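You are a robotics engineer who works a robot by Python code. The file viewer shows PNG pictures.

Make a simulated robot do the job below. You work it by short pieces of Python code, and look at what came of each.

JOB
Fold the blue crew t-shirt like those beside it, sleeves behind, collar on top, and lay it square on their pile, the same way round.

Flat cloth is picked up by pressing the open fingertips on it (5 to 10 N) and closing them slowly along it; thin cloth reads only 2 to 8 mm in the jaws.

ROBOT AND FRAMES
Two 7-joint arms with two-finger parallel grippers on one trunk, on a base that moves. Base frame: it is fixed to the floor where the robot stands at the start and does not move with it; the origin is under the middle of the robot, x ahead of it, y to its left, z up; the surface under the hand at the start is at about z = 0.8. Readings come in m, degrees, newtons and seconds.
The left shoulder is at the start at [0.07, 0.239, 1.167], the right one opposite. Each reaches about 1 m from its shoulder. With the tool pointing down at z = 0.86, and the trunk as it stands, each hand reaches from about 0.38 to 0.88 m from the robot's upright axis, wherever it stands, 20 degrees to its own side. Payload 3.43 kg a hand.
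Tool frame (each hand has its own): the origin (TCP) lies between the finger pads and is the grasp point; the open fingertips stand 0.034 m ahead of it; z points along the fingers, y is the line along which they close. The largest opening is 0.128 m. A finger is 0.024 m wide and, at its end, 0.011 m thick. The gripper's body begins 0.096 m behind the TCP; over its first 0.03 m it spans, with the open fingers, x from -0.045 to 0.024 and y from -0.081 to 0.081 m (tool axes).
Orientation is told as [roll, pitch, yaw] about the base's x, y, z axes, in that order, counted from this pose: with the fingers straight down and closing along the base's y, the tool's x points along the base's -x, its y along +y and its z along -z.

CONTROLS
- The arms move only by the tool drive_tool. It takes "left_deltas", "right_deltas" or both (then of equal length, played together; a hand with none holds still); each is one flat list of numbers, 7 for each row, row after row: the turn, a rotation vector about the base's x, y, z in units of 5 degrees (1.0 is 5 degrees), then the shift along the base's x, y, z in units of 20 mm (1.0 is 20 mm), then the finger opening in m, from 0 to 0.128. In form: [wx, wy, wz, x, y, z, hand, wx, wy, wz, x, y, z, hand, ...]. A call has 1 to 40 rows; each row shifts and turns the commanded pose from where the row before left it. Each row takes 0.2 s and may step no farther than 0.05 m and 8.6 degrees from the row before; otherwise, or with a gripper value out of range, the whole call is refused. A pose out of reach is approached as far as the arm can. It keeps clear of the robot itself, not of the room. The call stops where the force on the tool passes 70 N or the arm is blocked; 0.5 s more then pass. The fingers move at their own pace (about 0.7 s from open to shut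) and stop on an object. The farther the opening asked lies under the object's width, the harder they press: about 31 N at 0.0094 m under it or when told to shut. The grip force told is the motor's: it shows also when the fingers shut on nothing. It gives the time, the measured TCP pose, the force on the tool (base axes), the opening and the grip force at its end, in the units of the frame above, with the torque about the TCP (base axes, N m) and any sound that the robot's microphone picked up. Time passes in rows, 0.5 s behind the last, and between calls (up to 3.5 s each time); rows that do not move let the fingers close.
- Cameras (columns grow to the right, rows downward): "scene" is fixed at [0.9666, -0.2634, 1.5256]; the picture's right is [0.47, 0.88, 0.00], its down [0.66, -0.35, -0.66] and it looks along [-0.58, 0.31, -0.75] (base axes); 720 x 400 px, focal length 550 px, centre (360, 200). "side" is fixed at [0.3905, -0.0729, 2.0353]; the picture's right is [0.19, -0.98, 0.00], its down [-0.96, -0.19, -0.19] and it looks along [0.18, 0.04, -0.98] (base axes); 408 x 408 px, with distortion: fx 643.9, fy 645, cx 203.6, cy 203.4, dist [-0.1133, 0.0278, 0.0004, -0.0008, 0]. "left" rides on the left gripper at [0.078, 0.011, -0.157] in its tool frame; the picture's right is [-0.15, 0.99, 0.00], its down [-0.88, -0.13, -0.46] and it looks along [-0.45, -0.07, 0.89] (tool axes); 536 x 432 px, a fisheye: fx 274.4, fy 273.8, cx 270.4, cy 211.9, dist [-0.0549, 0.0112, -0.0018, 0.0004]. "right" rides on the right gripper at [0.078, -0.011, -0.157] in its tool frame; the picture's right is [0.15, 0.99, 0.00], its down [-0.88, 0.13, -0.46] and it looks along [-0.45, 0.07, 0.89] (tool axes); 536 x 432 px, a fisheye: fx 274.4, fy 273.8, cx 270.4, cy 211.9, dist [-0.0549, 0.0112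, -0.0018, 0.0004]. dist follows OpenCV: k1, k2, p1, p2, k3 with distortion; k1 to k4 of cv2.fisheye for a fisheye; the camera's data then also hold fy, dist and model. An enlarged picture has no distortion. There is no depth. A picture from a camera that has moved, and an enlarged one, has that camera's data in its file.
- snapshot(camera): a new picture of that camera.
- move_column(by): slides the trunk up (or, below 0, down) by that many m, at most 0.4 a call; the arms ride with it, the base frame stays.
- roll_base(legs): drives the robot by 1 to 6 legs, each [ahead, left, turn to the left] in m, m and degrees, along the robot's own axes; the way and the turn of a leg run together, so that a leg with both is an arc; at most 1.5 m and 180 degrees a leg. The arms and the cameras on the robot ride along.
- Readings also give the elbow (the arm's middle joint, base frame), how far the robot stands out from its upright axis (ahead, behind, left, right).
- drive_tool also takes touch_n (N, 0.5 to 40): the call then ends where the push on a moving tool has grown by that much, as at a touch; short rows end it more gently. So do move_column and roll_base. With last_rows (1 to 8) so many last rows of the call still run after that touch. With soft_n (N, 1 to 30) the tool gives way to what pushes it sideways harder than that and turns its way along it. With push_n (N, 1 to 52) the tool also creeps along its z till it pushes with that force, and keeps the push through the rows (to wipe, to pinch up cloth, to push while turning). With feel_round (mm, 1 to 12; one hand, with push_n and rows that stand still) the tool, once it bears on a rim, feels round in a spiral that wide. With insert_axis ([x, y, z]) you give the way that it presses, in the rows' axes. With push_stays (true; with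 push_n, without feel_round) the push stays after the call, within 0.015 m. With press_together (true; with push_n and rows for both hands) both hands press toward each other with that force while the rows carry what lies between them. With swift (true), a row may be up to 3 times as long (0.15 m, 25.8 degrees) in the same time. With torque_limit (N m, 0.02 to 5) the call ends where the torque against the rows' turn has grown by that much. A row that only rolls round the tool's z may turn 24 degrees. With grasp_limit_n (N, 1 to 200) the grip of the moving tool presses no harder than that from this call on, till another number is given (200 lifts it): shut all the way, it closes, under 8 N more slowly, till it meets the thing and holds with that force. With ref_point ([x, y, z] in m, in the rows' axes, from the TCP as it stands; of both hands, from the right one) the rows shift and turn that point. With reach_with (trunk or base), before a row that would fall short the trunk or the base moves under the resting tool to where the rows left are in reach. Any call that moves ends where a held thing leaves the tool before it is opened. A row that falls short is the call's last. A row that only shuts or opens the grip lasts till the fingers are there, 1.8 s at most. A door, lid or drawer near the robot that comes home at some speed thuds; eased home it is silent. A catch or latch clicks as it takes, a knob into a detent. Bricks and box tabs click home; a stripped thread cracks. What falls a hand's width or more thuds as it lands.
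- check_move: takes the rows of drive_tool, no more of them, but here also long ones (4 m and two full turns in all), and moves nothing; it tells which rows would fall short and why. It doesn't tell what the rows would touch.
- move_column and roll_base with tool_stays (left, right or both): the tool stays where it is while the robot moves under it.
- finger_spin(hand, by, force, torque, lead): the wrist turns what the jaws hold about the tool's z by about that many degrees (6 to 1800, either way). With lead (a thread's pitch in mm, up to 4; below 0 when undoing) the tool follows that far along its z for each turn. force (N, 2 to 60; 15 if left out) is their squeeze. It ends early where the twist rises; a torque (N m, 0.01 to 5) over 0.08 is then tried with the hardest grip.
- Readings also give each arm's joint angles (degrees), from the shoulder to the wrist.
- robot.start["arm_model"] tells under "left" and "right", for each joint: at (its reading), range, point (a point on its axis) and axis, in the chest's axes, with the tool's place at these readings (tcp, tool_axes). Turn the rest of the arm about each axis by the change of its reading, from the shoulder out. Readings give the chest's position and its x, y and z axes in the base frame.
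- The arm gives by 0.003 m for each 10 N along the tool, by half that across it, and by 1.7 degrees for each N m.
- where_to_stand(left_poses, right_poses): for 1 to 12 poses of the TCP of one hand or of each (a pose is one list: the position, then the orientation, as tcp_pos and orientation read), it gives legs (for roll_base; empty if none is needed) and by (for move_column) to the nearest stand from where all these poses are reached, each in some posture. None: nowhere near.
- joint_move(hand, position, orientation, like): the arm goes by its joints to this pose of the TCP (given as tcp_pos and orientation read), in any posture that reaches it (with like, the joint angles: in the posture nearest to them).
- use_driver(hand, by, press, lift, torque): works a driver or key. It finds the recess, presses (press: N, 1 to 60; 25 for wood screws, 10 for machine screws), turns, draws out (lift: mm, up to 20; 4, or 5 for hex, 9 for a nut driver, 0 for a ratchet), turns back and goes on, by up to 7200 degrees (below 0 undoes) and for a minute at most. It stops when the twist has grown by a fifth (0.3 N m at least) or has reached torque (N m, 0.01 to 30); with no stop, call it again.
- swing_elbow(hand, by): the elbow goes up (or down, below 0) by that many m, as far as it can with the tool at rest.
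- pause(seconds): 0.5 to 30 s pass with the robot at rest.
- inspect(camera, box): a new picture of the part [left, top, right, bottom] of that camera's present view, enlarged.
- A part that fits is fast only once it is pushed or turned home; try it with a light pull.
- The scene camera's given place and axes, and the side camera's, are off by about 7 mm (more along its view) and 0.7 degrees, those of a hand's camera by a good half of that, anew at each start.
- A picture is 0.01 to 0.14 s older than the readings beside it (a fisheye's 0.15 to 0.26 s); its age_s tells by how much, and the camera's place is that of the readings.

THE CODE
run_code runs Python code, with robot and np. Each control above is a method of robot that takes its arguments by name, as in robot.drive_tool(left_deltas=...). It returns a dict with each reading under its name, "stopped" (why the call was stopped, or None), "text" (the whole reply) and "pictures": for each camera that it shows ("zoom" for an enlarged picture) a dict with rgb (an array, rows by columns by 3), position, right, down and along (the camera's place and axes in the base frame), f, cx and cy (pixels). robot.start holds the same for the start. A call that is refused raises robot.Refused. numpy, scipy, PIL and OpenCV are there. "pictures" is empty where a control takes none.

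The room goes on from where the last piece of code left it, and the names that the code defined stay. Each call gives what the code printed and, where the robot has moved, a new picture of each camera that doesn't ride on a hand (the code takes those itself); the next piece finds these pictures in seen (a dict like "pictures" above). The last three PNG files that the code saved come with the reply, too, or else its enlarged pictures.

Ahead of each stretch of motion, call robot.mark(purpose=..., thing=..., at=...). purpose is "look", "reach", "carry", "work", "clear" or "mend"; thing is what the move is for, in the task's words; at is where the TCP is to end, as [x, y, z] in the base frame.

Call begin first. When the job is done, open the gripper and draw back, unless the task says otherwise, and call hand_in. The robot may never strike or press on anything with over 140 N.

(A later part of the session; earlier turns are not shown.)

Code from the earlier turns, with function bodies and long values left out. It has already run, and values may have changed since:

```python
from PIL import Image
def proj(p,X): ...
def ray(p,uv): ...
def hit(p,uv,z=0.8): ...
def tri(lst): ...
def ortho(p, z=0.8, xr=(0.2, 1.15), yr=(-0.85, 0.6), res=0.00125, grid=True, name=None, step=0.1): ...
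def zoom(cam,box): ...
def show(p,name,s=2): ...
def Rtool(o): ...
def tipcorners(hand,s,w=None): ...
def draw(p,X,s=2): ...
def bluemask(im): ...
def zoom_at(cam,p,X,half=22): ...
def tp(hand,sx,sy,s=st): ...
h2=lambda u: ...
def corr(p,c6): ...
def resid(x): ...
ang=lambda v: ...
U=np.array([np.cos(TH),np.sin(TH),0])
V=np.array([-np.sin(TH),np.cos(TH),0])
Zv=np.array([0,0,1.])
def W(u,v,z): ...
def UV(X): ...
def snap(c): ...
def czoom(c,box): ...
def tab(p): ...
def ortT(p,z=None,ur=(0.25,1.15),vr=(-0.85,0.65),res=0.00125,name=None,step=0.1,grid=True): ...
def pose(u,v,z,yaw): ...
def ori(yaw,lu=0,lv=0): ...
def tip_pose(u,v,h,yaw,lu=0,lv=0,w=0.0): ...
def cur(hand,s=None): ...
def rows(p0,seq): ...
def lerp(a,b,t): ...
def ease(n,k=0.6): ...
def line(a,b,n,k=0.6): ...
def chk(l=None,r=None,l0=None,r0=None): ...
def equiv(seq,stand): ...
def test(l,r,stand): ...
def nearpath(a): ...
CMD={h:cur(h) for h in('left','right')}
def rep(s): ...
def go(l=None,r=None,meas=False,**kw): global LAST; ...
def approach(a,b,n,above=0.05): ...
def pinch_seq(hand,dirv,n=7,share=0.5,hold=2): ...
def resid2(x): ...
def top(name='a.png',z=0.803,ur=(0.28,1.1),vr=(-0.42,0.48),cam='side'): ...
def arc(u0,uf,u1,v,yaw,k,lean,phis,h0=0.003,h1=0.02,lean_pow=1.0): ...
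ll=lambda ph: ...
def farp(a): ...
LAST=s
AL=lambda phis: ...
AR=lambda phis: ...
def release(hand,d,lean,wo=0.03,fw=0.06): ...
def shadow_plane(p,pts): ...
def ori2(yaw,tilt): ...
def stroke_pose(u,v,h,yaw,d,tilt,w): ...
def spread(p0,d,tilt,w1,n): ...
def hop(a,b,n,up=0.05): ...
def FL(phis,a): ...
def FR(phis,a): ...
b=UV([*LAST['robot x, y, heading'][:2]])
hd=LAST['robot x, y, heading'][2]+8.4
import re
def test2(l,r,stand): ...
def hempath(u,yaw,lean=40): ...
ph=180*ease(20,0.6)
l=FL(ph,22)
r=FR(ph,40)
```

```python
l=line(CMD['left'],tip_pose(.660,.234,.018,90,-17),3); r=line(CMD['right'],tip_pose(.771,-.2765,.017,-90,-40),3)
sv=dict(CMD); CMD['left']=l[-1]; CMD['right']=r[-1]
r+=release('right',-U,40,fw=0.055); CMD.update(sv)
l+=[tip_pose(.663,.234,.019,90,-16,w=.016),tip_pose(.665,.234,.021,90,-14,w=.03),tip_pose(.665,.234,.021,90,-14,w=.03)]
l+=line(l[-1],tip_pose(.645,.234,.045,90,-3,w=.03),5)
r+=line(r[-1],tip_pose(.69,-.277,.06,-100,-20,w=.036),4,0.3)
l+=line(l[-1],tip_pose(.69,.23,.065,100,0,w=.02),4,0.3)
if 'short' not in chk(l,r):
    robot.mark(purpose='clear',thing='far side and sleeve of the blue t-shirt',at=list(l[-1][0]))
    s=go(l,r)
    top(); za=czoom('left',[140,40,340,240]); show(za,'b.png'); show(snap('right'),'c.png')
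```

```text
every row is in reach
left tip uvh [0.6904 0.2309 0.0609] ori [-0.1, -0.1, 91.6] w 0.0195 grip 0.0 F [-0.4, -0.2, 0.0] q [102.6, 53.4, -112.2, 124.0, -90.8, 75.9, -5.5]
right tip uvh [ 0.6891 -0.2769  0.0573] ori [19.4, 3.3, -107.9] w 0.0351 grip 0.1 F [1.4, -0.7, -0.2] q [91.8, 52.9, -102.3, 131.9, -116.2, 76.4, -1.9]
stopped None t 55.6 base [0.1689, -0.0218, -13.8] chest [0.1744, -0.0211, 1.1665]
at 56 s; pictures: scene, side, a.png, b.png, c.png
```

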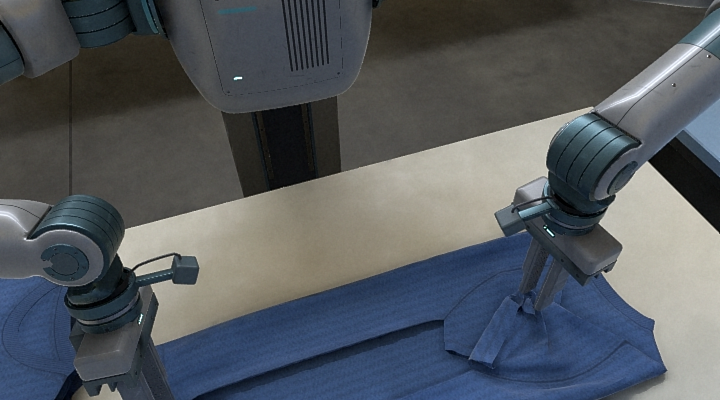

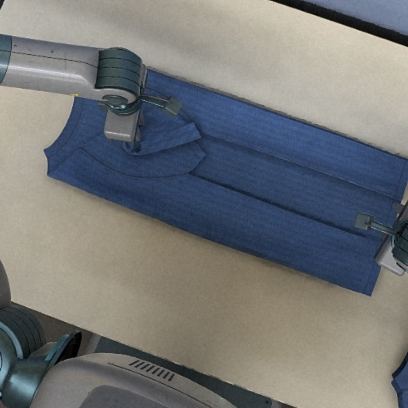

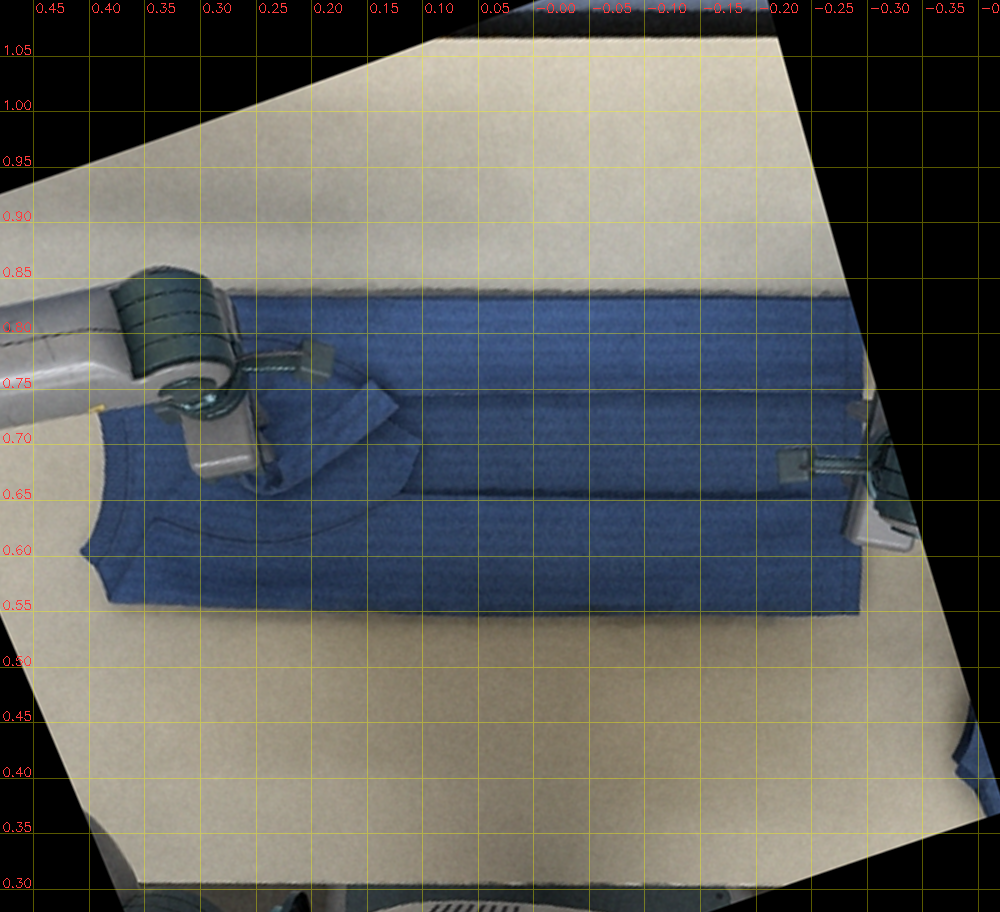

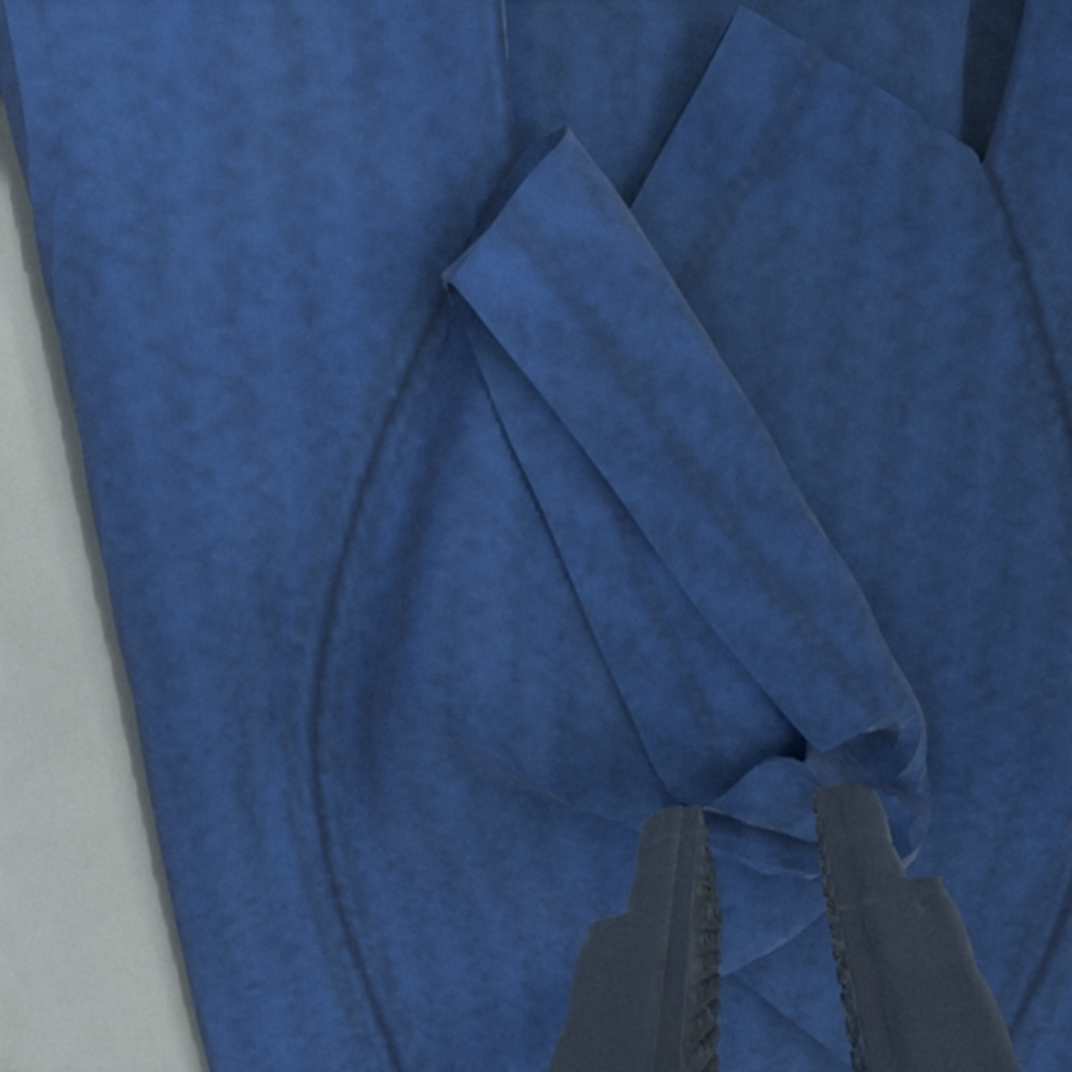

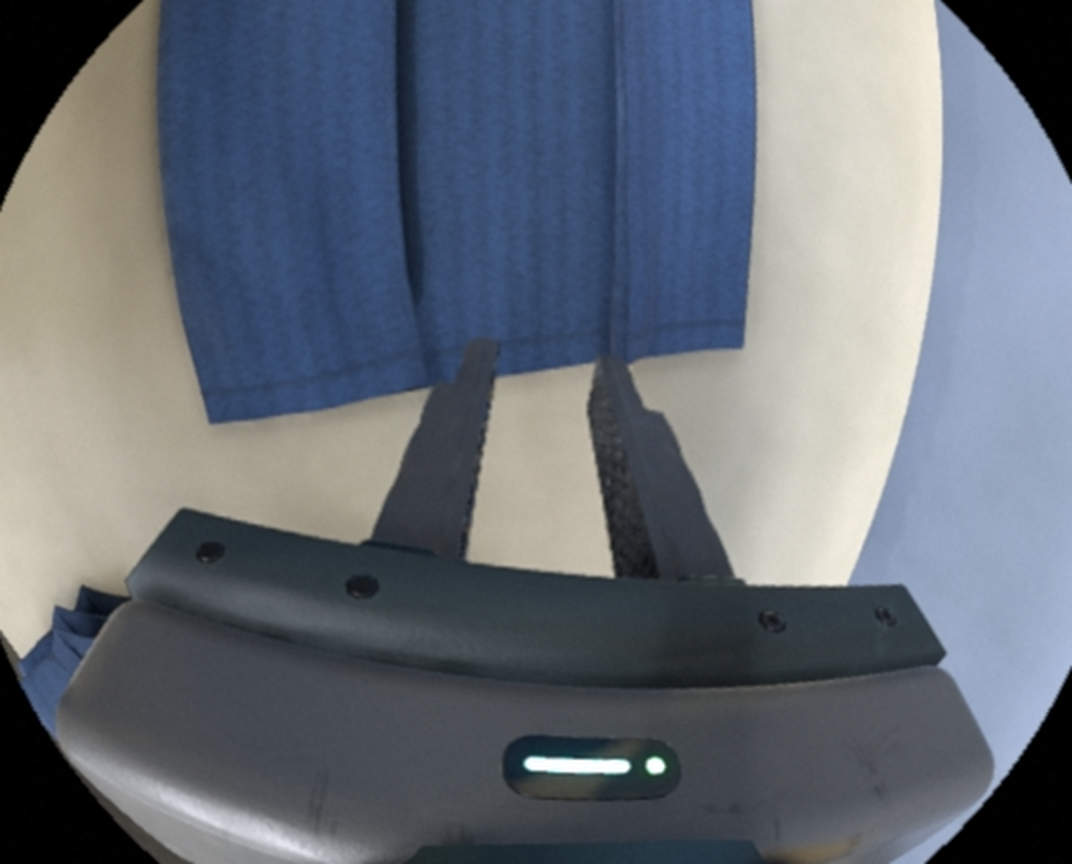

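```python
zs=czoom('side',[100,80,220,200]); zb=czoom('scene',[440,270,640,390])
i1=ortT(zs,z=0.812,ur=(0.6,0.85),vr=(0.08,0.32),res=0.0004,step=0.02)
i3=ortT(za,z=0.812,ur=(0.6,0.85),vr=(0.08,0.32),res=0.0004,step=0.02)
Image.fromarray(np.hstack([i1,i3])).save('a.png'); show(zb,'b.png')
```

```text
at 56 s; pictures: a.png, b.png
```

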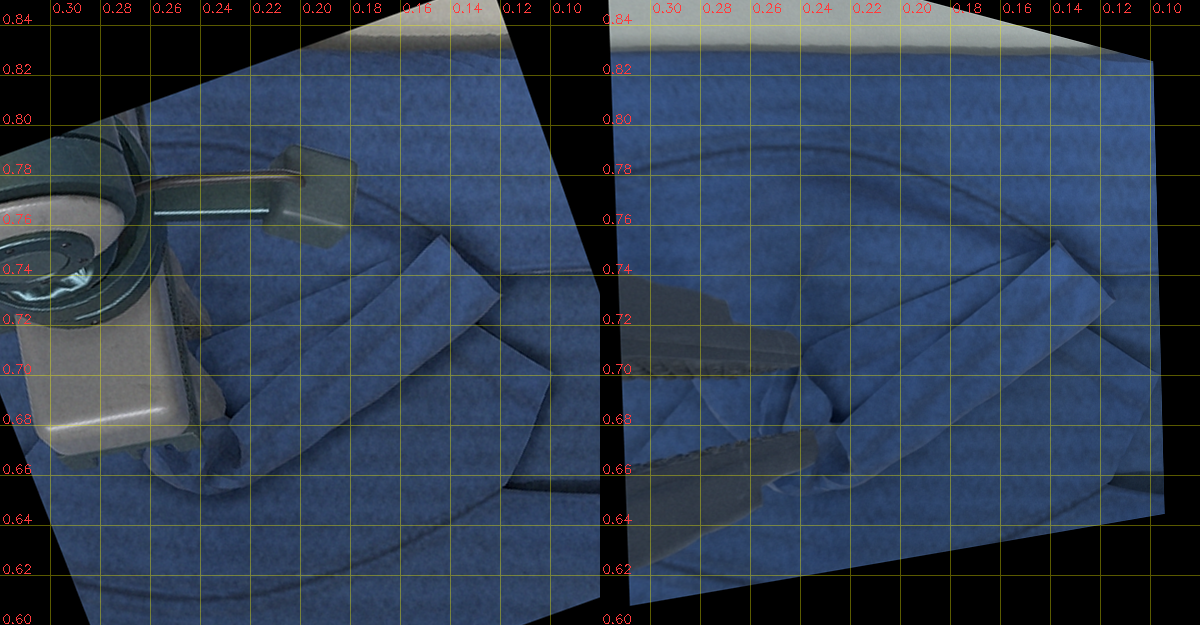

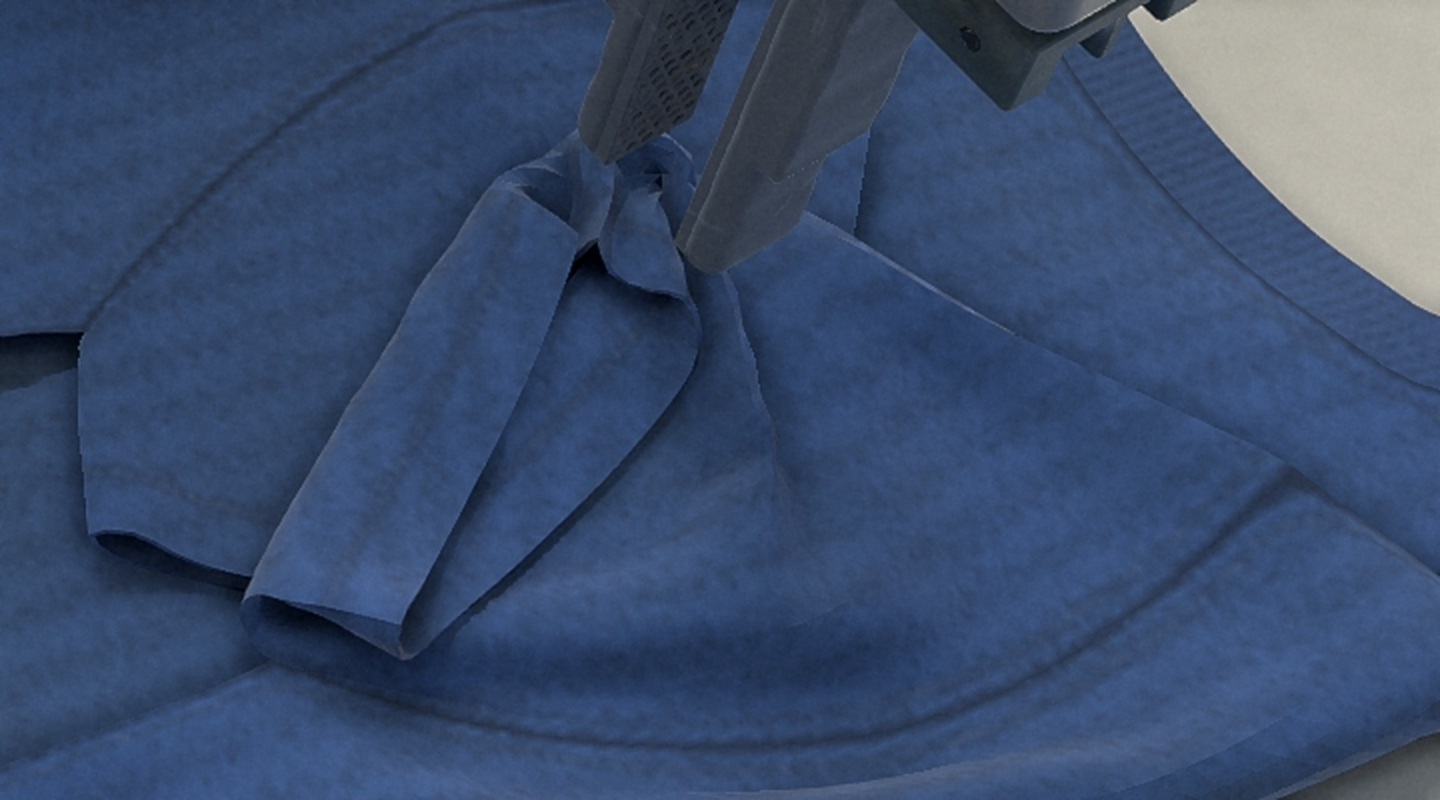

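```python
dL=-np.cos(np.radians(22))*U-np.sin(np.radians(22))*V
ml=stroke_pose(.747,.232,.011,112,dL,2.0,.013)
gr=tip_pose(.575,-.265,.016,-180,w=.04)
l=approach(CMD['left'],ml,12,0.055); r=approach(CMD['right'],gr,12,0.05)
if 'short' not in chk(l,r):
    robot.mark(purpose='mend',thing='turned-back far cuff of the blue t-shirt',at=list(ml[0]))
    s=go(l,r)
    s=go([CMD['left']]*5,None,push_n=5)
    show(czoom('left',[170,80,390,260]),'a.png')
```

```text
every row is in reach
Traceback (most recent call last):
  File "code35", line 8, in <module>
    s=go(l,r)
  File "code13", line 14, in go
    s=robot.drive_tool(**a,**kw); LAST=s
Refused: row 5 steps farther than a row can; nothing moved
at 56 s; pictures: scene, side
```

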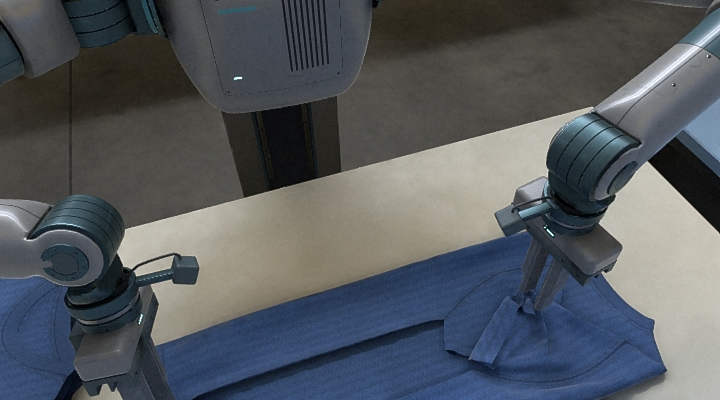

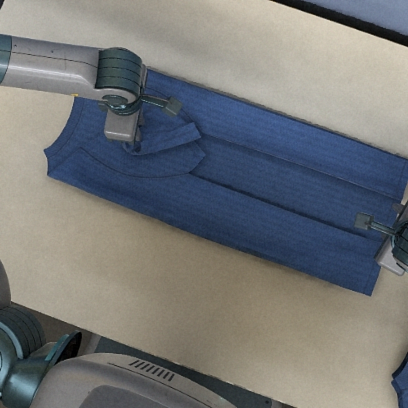

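```python
l=approach(CMD['left'],ml,15,0.055); r=approach(CMD['right'],gr,15,0.05)
robot.mark(purpose='mend',thing='turned-back far cuff of the blue t-shirt',at=list(ml[0]))
s=go(l,r)
s=go([CMD['left']]*4,None,push_n=5)
show(czoom('left',[170,80,390,260]),'a.png')
```

```text
left tip uvh [0.7477 0.2337 0.0076] ori [2.1, -0.4, 103.4] w 0.0135 grip 0.0 F [-0.5, -0.1, 2.5] q [97.2, 49.0, -114.2, 109.9, -89.9, 71.2, -3.4]
right tip uvh [ 0.5739 -0.2657  0.0129] ori [-0.2, -0.2, 171.5] w 0.0381 grip 0.1 F [0.5, 0.2, 0.9] q [82.1, 52.9, -96.4, 135.2, -102.4, 84.3, 78.0]
stopped None t 59.1 base [0.1689, -0.0218, -13.8] chest [0.1743, -0.0213, 1.1666]
left tip uvh [0.7477 0.2333 0.0069] ori [2.1, -0.4, 103.4] w 0.0135 grip 0.0 F [0.2, -0.3, 4.3] q [97.1, 48.9, -114.2, 109.9, -90.0, 71.2, -3.3]
right tip uvh [ 0.5739 -0.2657  0.0129] ori [-0.2, -0.2, 171.5] w 0.0381 grip 0.1 F [0.5, 0.0, 0.6] q [82.1, 52.9, -96.4, 135.2, -102.4, 84.3, 77.9]
stopped None t 60.2 base [0.1689, -0.0218, -13.8] chest [0.1743, -0.0212, 1.1666]
at 60 s; pictures: scene, side, a.png
```

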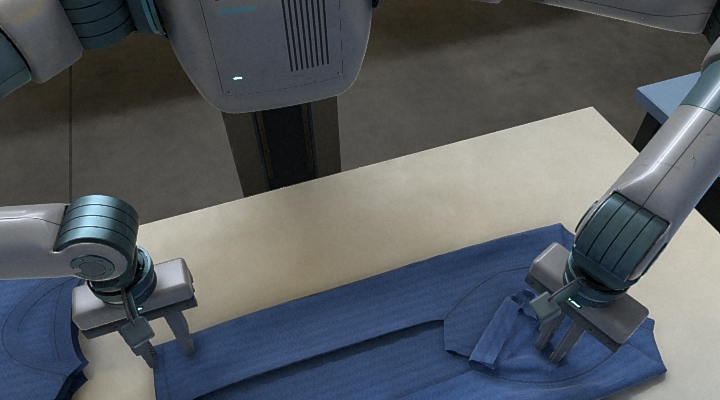

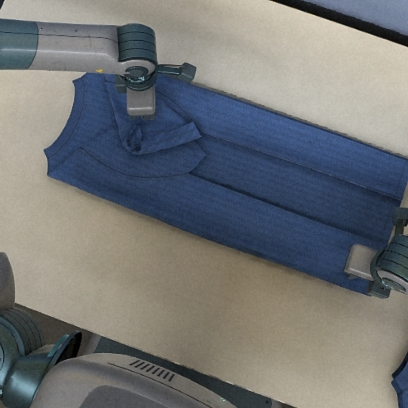

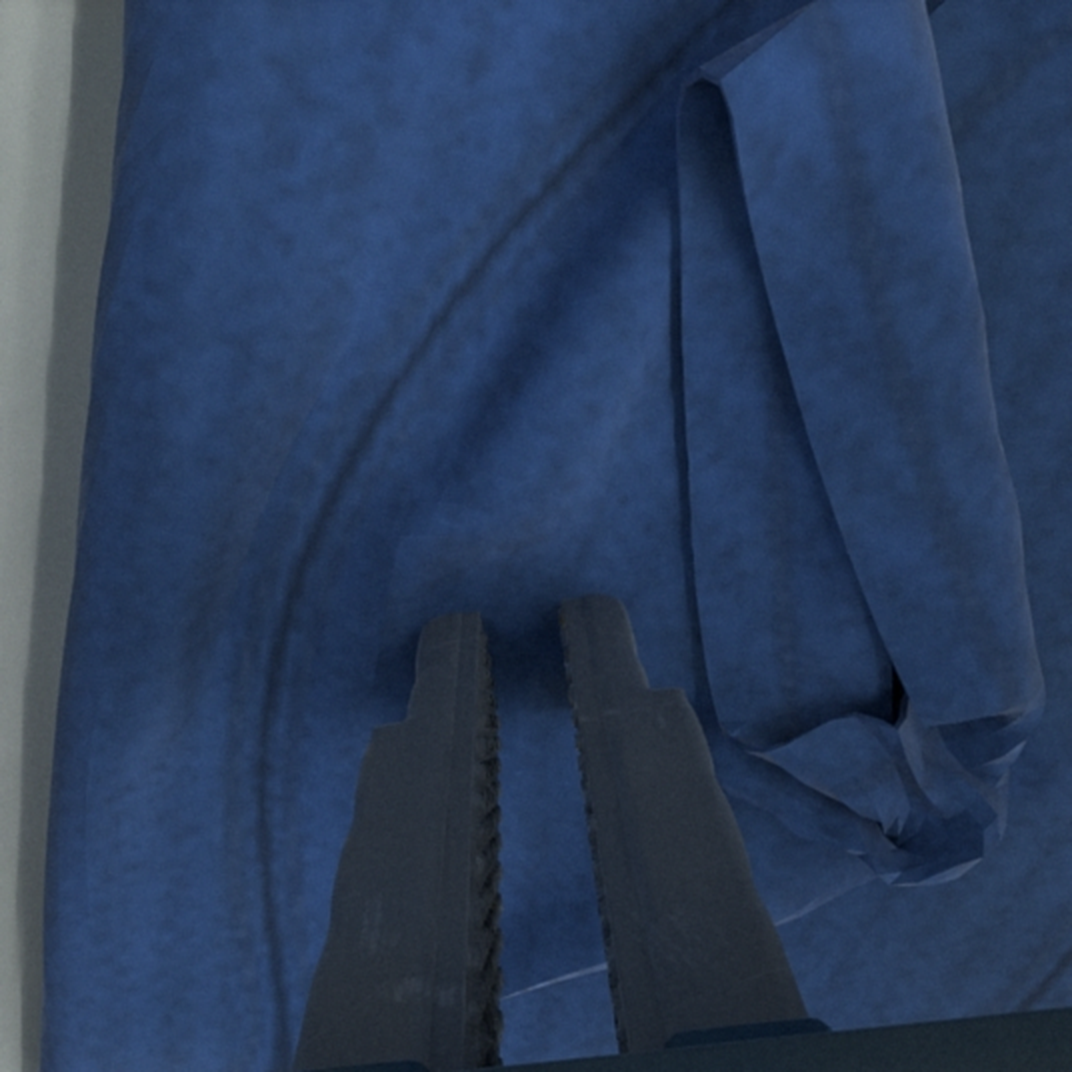

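```python
l=spread(cur('left'),dL,2.0,.126,11)
robot.mark(purpose='mend',thing='turned-back far cuff of the blue t-shirt',at=list(l[-1][0]))
s=go(l,None,meas=True)
show(czoom('left',[150,40,420,260]),'b.png'); top()
```

```text
left tip uvh [0.6954 0.2121 0.0081] ori [1.9, -0.2, 103.4] w 0.1257 grip 0.0 F [1.6, 0.2, 1.4] q [96.8, 49.6, -113.9, 120.0, -93.9, 71.4, 6.9]
right tip uvh [ 0.5739 -0.2657  0.013 ] ori [-0.2, -0.2, 171.5] w 0.0381 grip 0.1 F [0.5, 0.4, 0.7] q [82.1, 52.9, -96.4, 135.2, -102.4, 84.3, 77.9]
stopped None t 62.9 base [0.1689, -0.0218, -13.8] chest [0.1744, -0.0212, 1.1665]
at 63 s; pictures: scene, side, b.png, a.png
```

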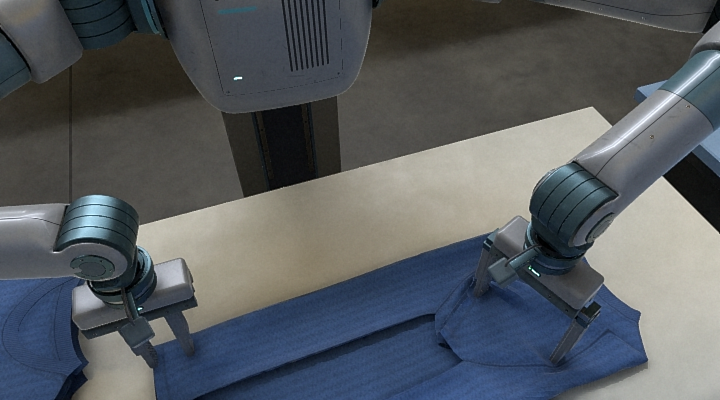

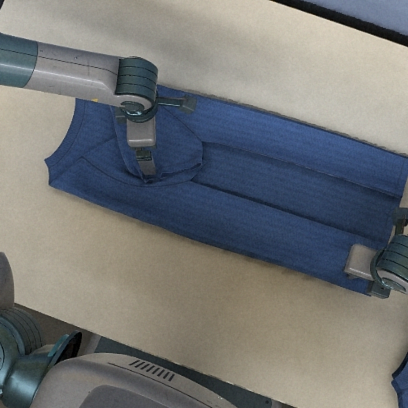

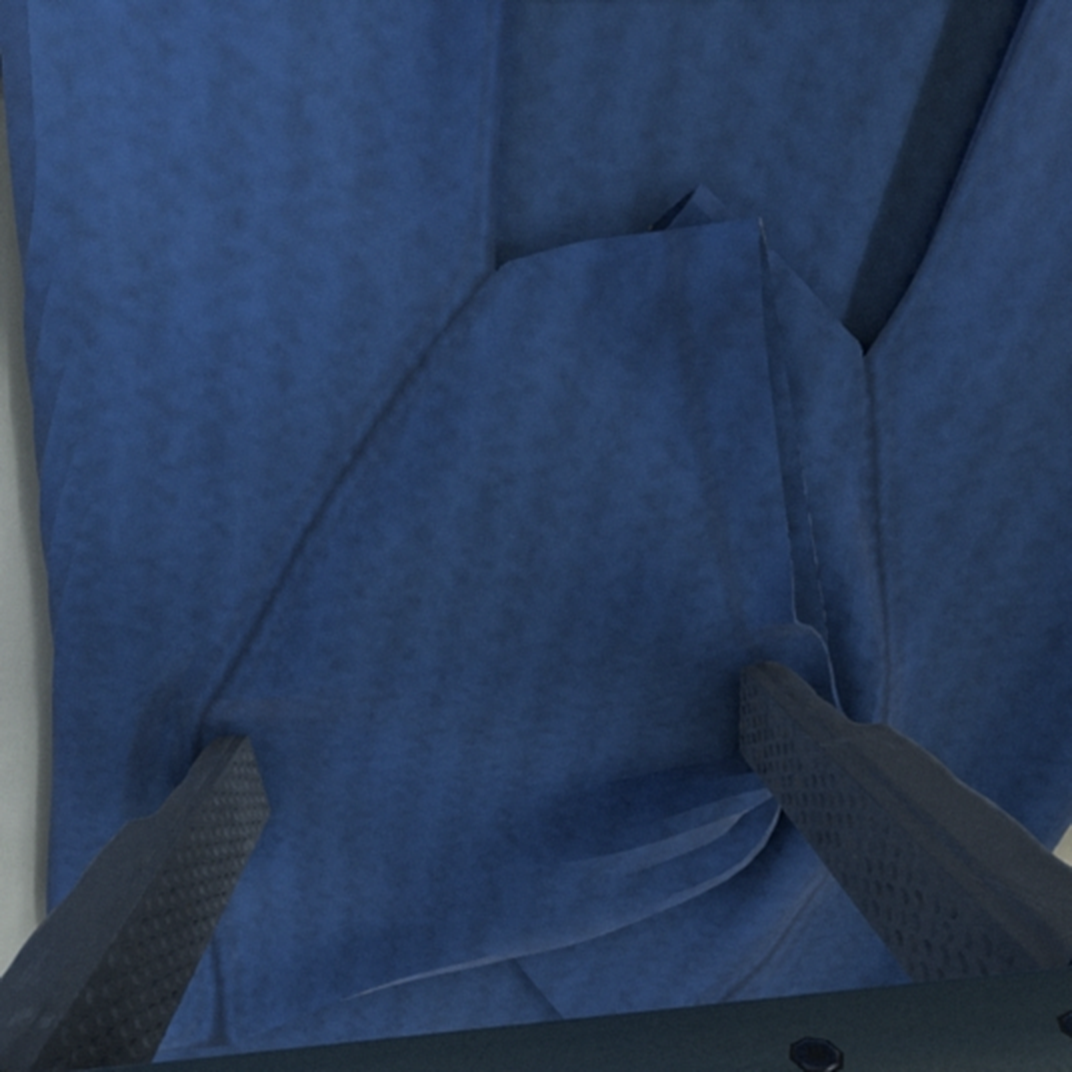

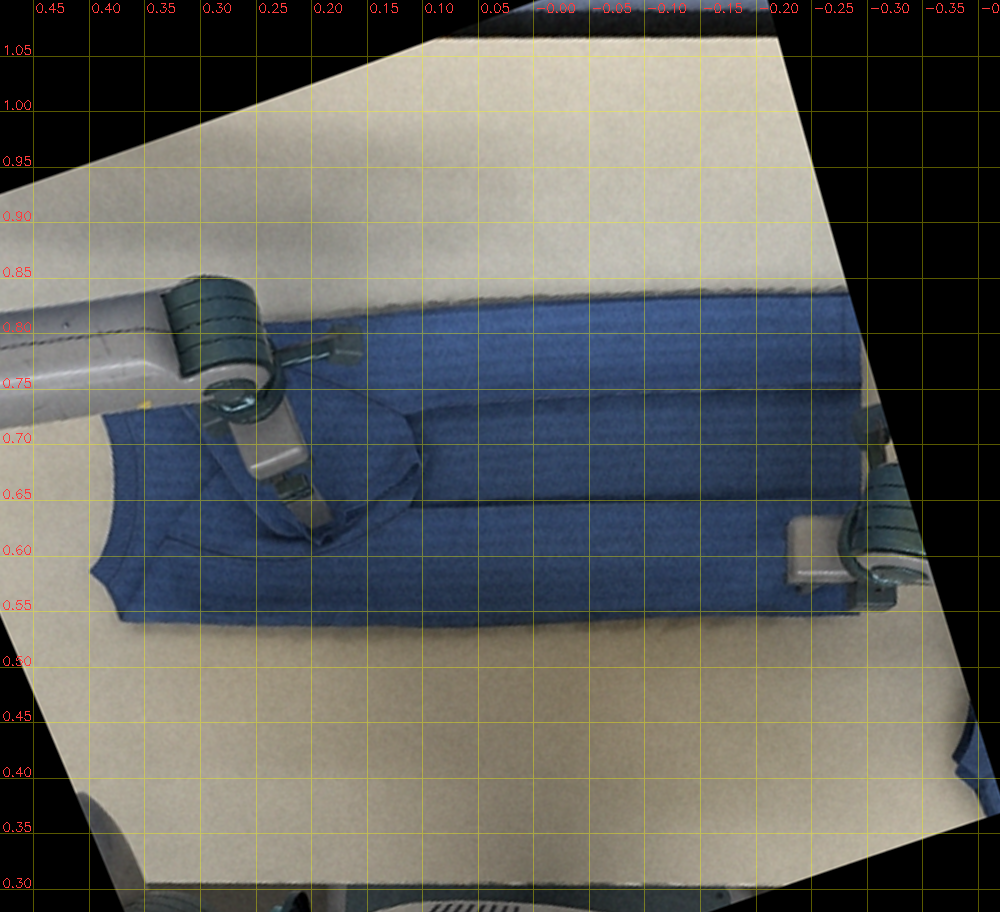

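```python
c=cur('left')
l=[(c[0]+Zv*0.005,c[1],c[2]),(c[0]+Zv*0.012+dL*0.004,c[1],c[2]),(c[0]+Zv*0.022+dL*0.012,c[1],c[2]),(c[0]+Zv*0.036+dL*0.02,c[1],c[2])]
mid=tip_pose(.74,.06,.085,65,w=.08)
l+=line(l[-1],mid,8,0.3)
robot.mark(purpose='reach',thing='hem corners of the blue t-shirt',at=list(tip_pose(.803,-.265,.003,0)[0]))
s=go(l,None,meas=True)
top(); pl=snap('left'); show(pl,'b.png'); show(czoom('scene',[420,220,680,400]),'c.png')
```

```text
left tip uvh [0.7394 0.0593 0.0842] ori [0.0, 0.0, 56.5] w 0.0804 grip 0.0 F [0.2, -0.1, -0.1] q [101.2, 29.0, -106.7, 108.8, -84.3, 76.3, -32.2]
right tip uvh [ 0.5744 -0.2659  0.0128] ori [-0.2, -0.2, 171.5] w 0.0381 grip 0.0 F [0.4, 0.1, 0.1] q [82.2, 52.9, -96.4, 135.2, -102.3, 84.4, 78.0]
stopped None t 66.1 base [0.1689, -0.0218, -13.8] chest [0.1746, -0.0218, 1.1658]
at 66 s; pictures: scene, side, a.png, b.png, c.png
```

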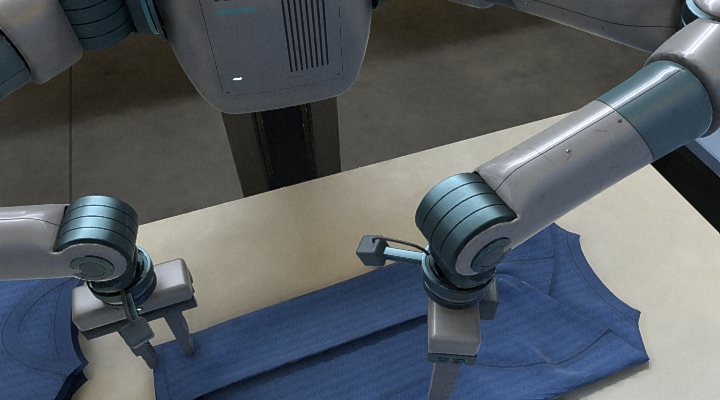

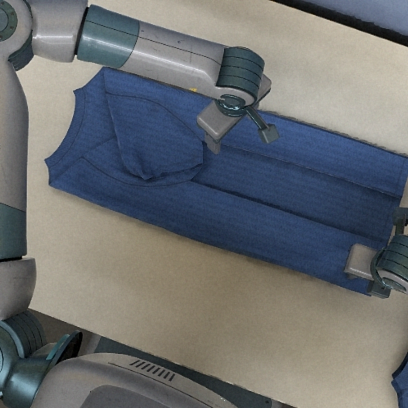

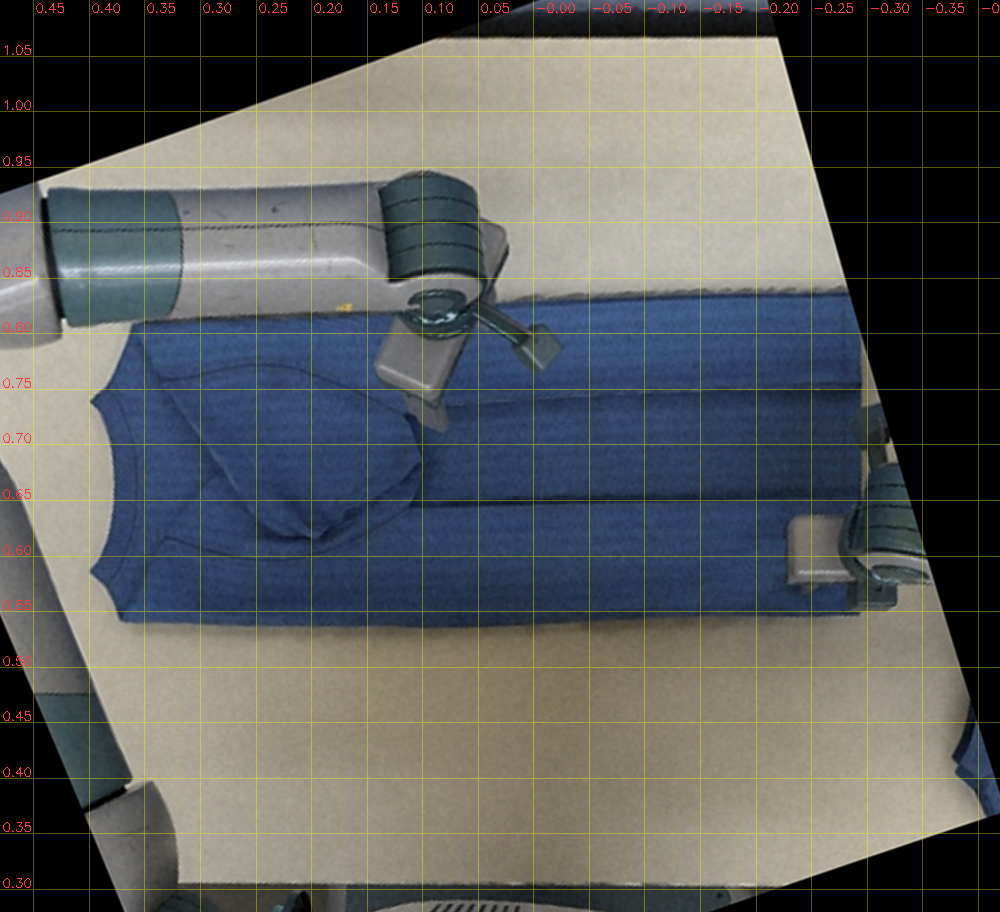

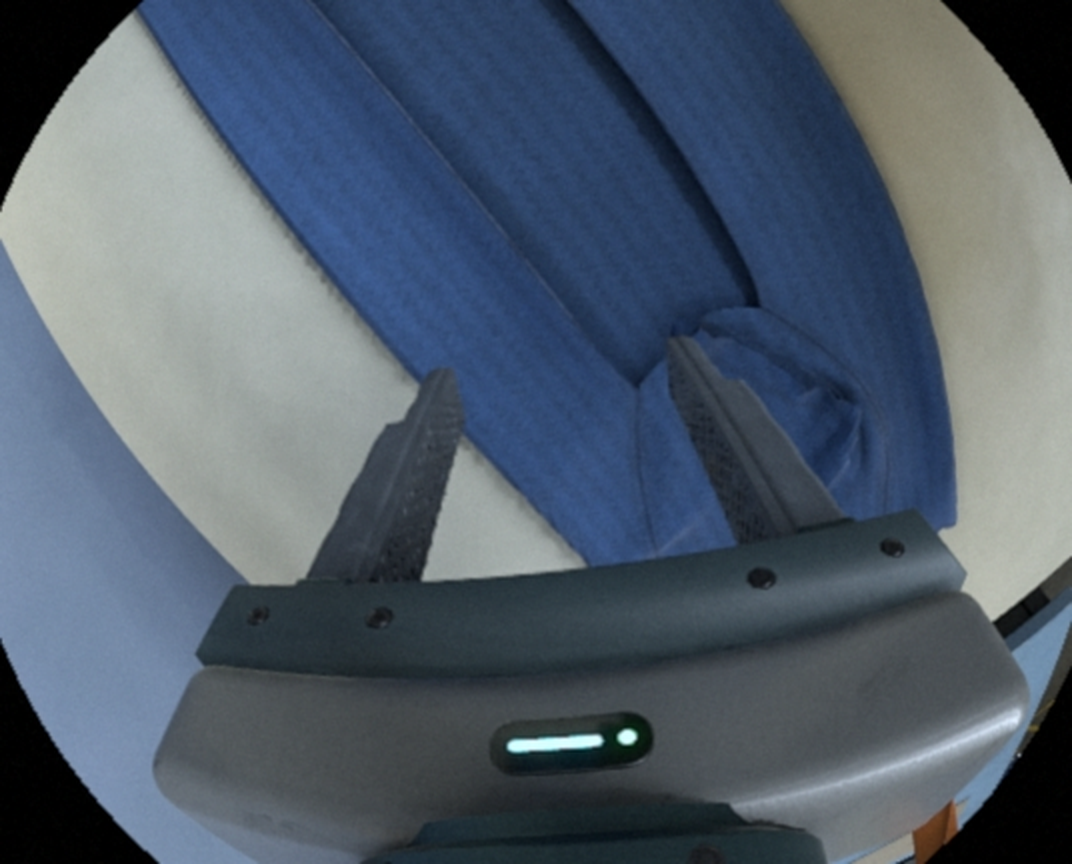

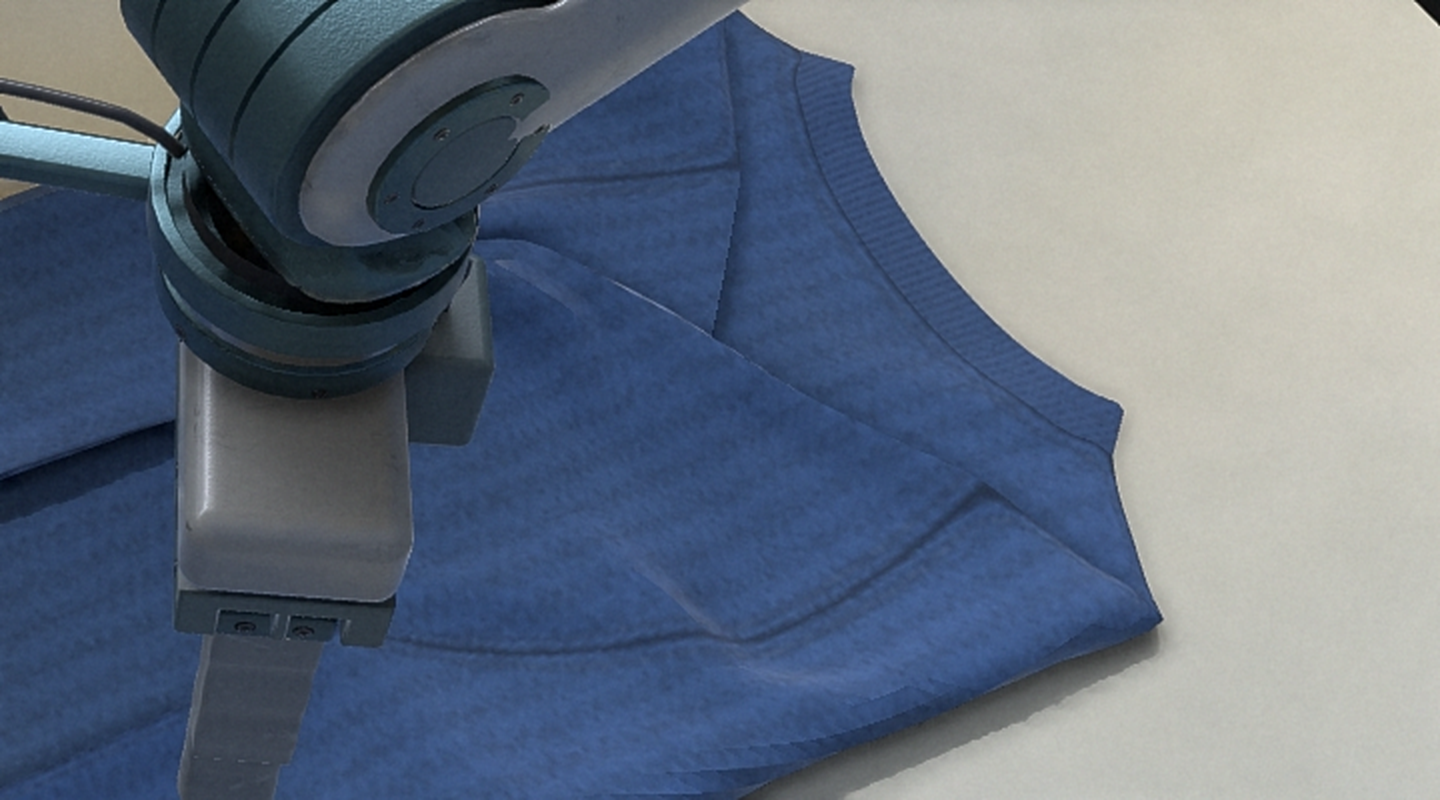

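```python
zs=czoom('side',[100,100,220,210]); za=czoom('left',[320,130,460,270])
show(zs,'a.png'); show(za,'b.png')
```

```text
at 66 s; pictures: a.png, b.png
```

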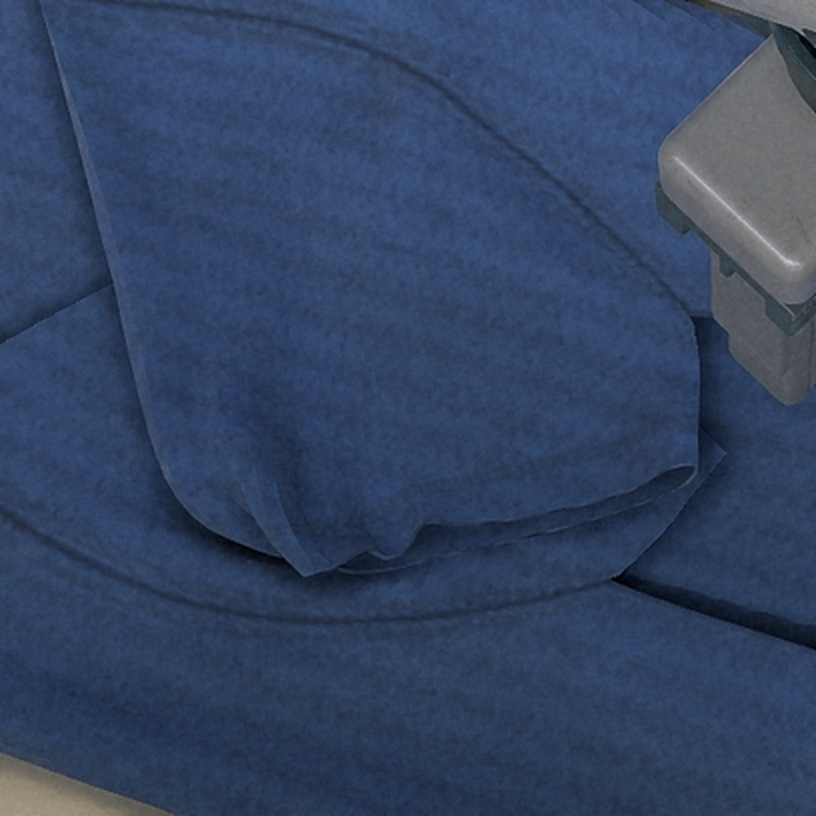

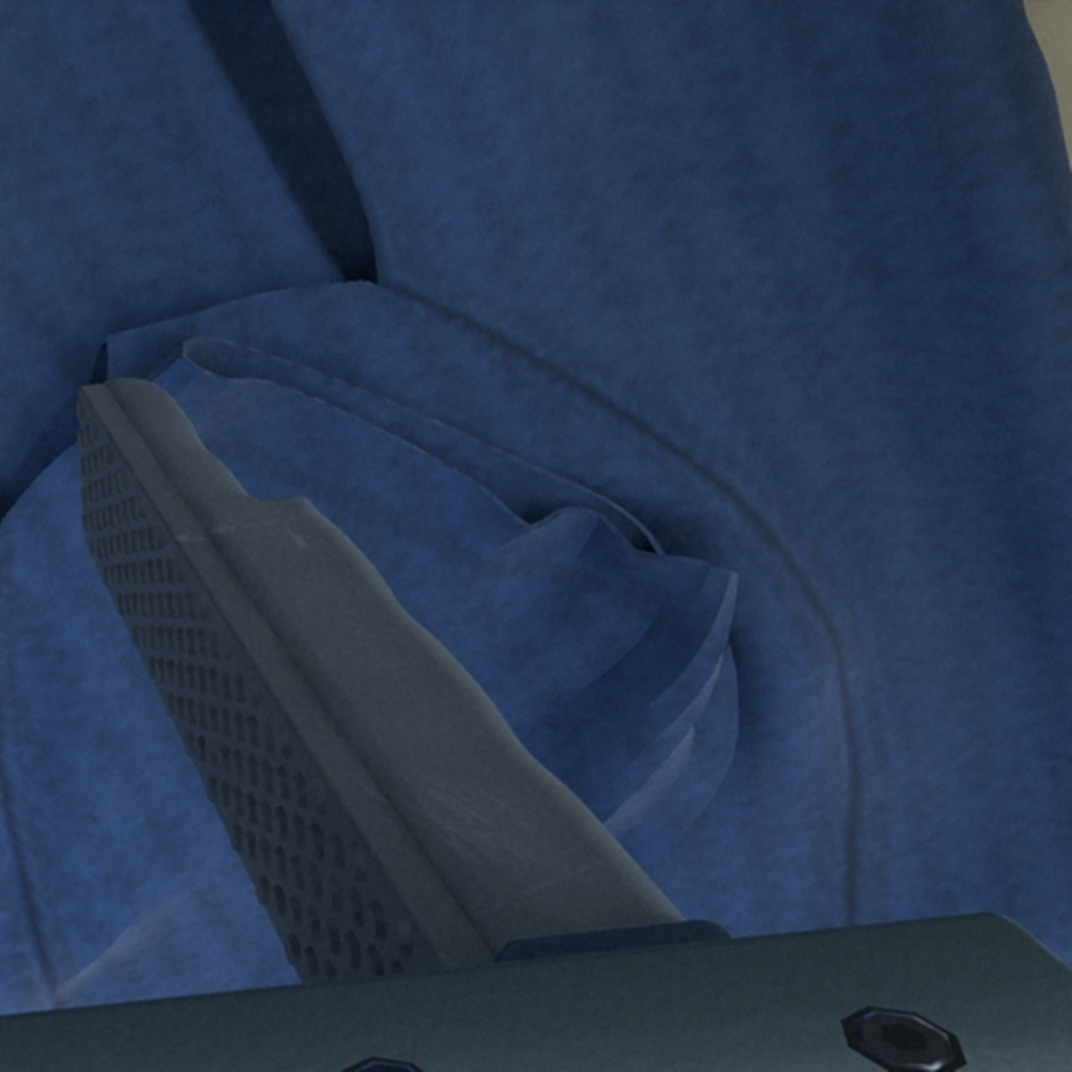

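```python
b=UV([*LAST['robot x, y, heading'][:2]]); hd=LAST['robot x, y, heading'][2]+8.4; NOW=(b[0],b[1],hd,0)
print('same spot:',test2([tip_pose(.65,-.1,.08,0)],[tip_pose(.6,-.1,.08,-180)],NOW))
print('0.17 apart:',test2([tip_pose(.77,-.1,.08,0)],[tip_pose(.6,-.1,.08,-180)],NOW))
def HP(u0,u1,yaw,phis,lean=40,H=0.2,v0=-.247,v1=.30):
    out=[]
    for ph in phis:
        t=(1-np.cos(np.radians(ph)))/2
        out.append(tip_pose(u0+(u1-u0)*t,v0+(v1-v0)*t,.005+.022*ph/180+H*np.sin(np.radians(ph)),yaw+1.5*t,0,np.interp(ph,[0,25,180],[0,0,lean])))
    return out
p1=[20,40,60,75,90,100,110,120]
print('first half',test2([tip_pose(.803,-.265,.05,0),tip_pose(.803,-.265,0,0)]+HP(.803,.785,0,p1),[tip_pose(.575,-.265,.02,-180),tip_pose(.575,-.265,0,-180)]+HP(.575,.557,-180,p1),NOW))
p2=[90,105,120,140,160,180]
for stand in [(0.15,0.1,0,0),(0.15,0.1,10,0),(0.15,0.15,10,0),(0.15,0.2,0,0),(0.15,0.2,10,0),(0.12,0.15,10,0),(0.12,0.1,20,0),(0.15,0.15,10,0.1),(0.15,0.2,0,0.1),(0.18,0.2,0,0.1),(0.15,0.25,0,0.05)]:
    l=HP(.803,.785,0,p2)+[tip_pose(.785,.36,.04,0,0,36),tip_pose(.785,.3,.12,0,0,20),tip_pose(.795,.06,.06,0),tip_pose(.795,.05,0,0)]
    r=HP(.575,.557,-180,p2)+[tip_pose(.557,.36,.04,-180,0,36),tip_pose(.557,.3,.12,-180,0,20),tip_pose(.565,.06,.06,-180),tip_pose(.565,.05,0,-180)]
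    print(stand,test2(l,r,stand))
```

```text
same spot: left 1 the arm would meet the other arm 0.036 | right 1 the arm would meet the other arm 0.034
0.17 apart: ok
first half right 10 joint 2 at its end  0.013
(0.15, 0.1, 0, 0) right 5, 6, 7, 8 joint 2, 6 at its end  0.044
(0.15, 0.1, 10, 0) right 6, 7 joint 2, 6 at its end  0.008
(0.15, 0.15, 10, 0) ok
(0.15, 0.2, 0, 0) right 7 joint 2, 6 at its end  0.036
(0.15, 0.2, 10, 0) left 10 joint 2 at its end  0.025
(0.12, 0.15, 10, 0) ok
(0.12, 0.1, 20, 0) left 9, 10 joint 2 at its end  0.018 | right 7 the arm would meet the other arm 0.004
(0.15, 0.15, 10, 0.1) right 7 the arm would meet the robot's body 0.014
(0.15, 0.2, 0, 0.1) right 7 the arm would meet the robot's body 0.06
(0.18, 0.2, 0, 0.1) right 6, 7 the arm would meet the robot's body 0.006
(0.15, 0.25, 0, 0.05) ok
at 66 s; pictures: scene, side
```

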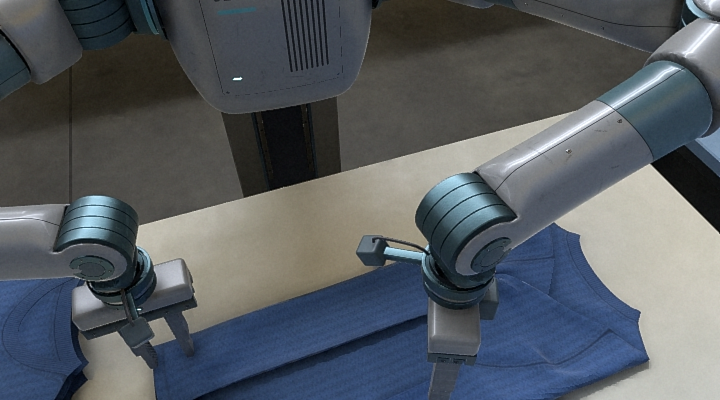

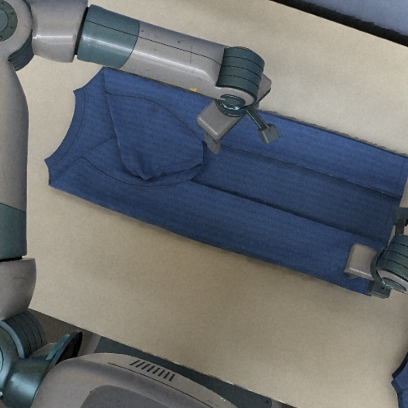

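```python
def pair(cu,cv,h,th,half=0.115,lv=0,w=0.0,lu=0):
    d=np.array([np.cos(np.radians(th)),np.sin(np.radians(th))])*half
    return tip_pose(cu+d[0],cv+d[1],h,th,lu,lv,w),tip_pose(cu-d[0],cv-d[1],h,th-180,lu,lv,w)
def split(ps): return [p[0] for p in ps],[p[1] for p in ps]
for dz in (0.1,0.2,0.28):
  for cu in (0.5,0.56):
    ps=[pair(cu,0,.2+dz,0)]+[pair(cu,0,.45,th) for th in (0,30,60,90,120,150,180)]
    print('turn',dz,cu,test2(*split(ps),(0,0,0,dz)))
for stand in [(-0.05,-0.5,0,0.2),(-0.05,-0.6,0,0.2),(-0.05,-0.6,0,0.1),(-0.05,-0.55,-15,0.1),(-0.05,-0.55,-15,0.2),(0.0,-0.45,-25,0.15),(-0.05,-0.65,0,0.15)]:
    cu=stand[0]+0.55*np.cos(np.radians(stand[2])); cv=stand[1]+0.55*np.sin(np.radians(stand[2]))
    ps=[pair(cu,cv,.2+stand[3],stand[2])]+[pair(cu,cv,.45,th) for th in (45,90,135)]+[pair(.482,-.38,.43,180),pair(.482,-.5,.32,180,lv=-10),pair(.482,-.62,.2,180,lv=-25),pair(.482,-.72,.07,180,lv=-40),pair(.482,-.79,.08,180,lv=-40)]
    print('lay',stand,test2(*split(ps),stand))
```

```text
turn 0.1 0.5 ok
turn 0.1 0.56 ok
turn 0.2 0.5 ok
turn 0.2 0.56 ok
turn 0.28 0.5 ok
turn 0.28 0.56 ok
lay (-0.05, -0.5, 0, 0.2) left 8, 9 the arm would meet the robot's body 0.117 | right 9 joint 7 at its end  0.011
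lay (-0.05, -0.6, 0, 0.2) left 8, 9 the arm would meet the robot's body 0.038
lay (-0.05, -0.6, 0, 0.1) left 8, 9 joint 2, 6 at its end  0.009 | right 5 joint 2 at its end  0.02
lay (-0.05, -0.55, -15, 0.1) left 9 joint 2, 6 at its end  0.013 | right 5, 6 joint 2 at its end  0.099
lay (-0.05, -0.55, -15, 0.2) left 9 the arm would meet the robot's body 0.052 | right 5, 6, 9 joint 2 at its end  0.07
lay (0.0, -0.45, -25, 0.15) left 5, 6, 8, 9 joint 4 at its end  0.021 | right 5, 8, 9 the arm would meet the robot's body 0.039
lay (-0.05, -0.65, 0, 0.15) left 9 the arm would meet the robot's body 0.047 | right 5, 6 joint 2 at its end  0.05
at 66 s; pictures: scene, side
```

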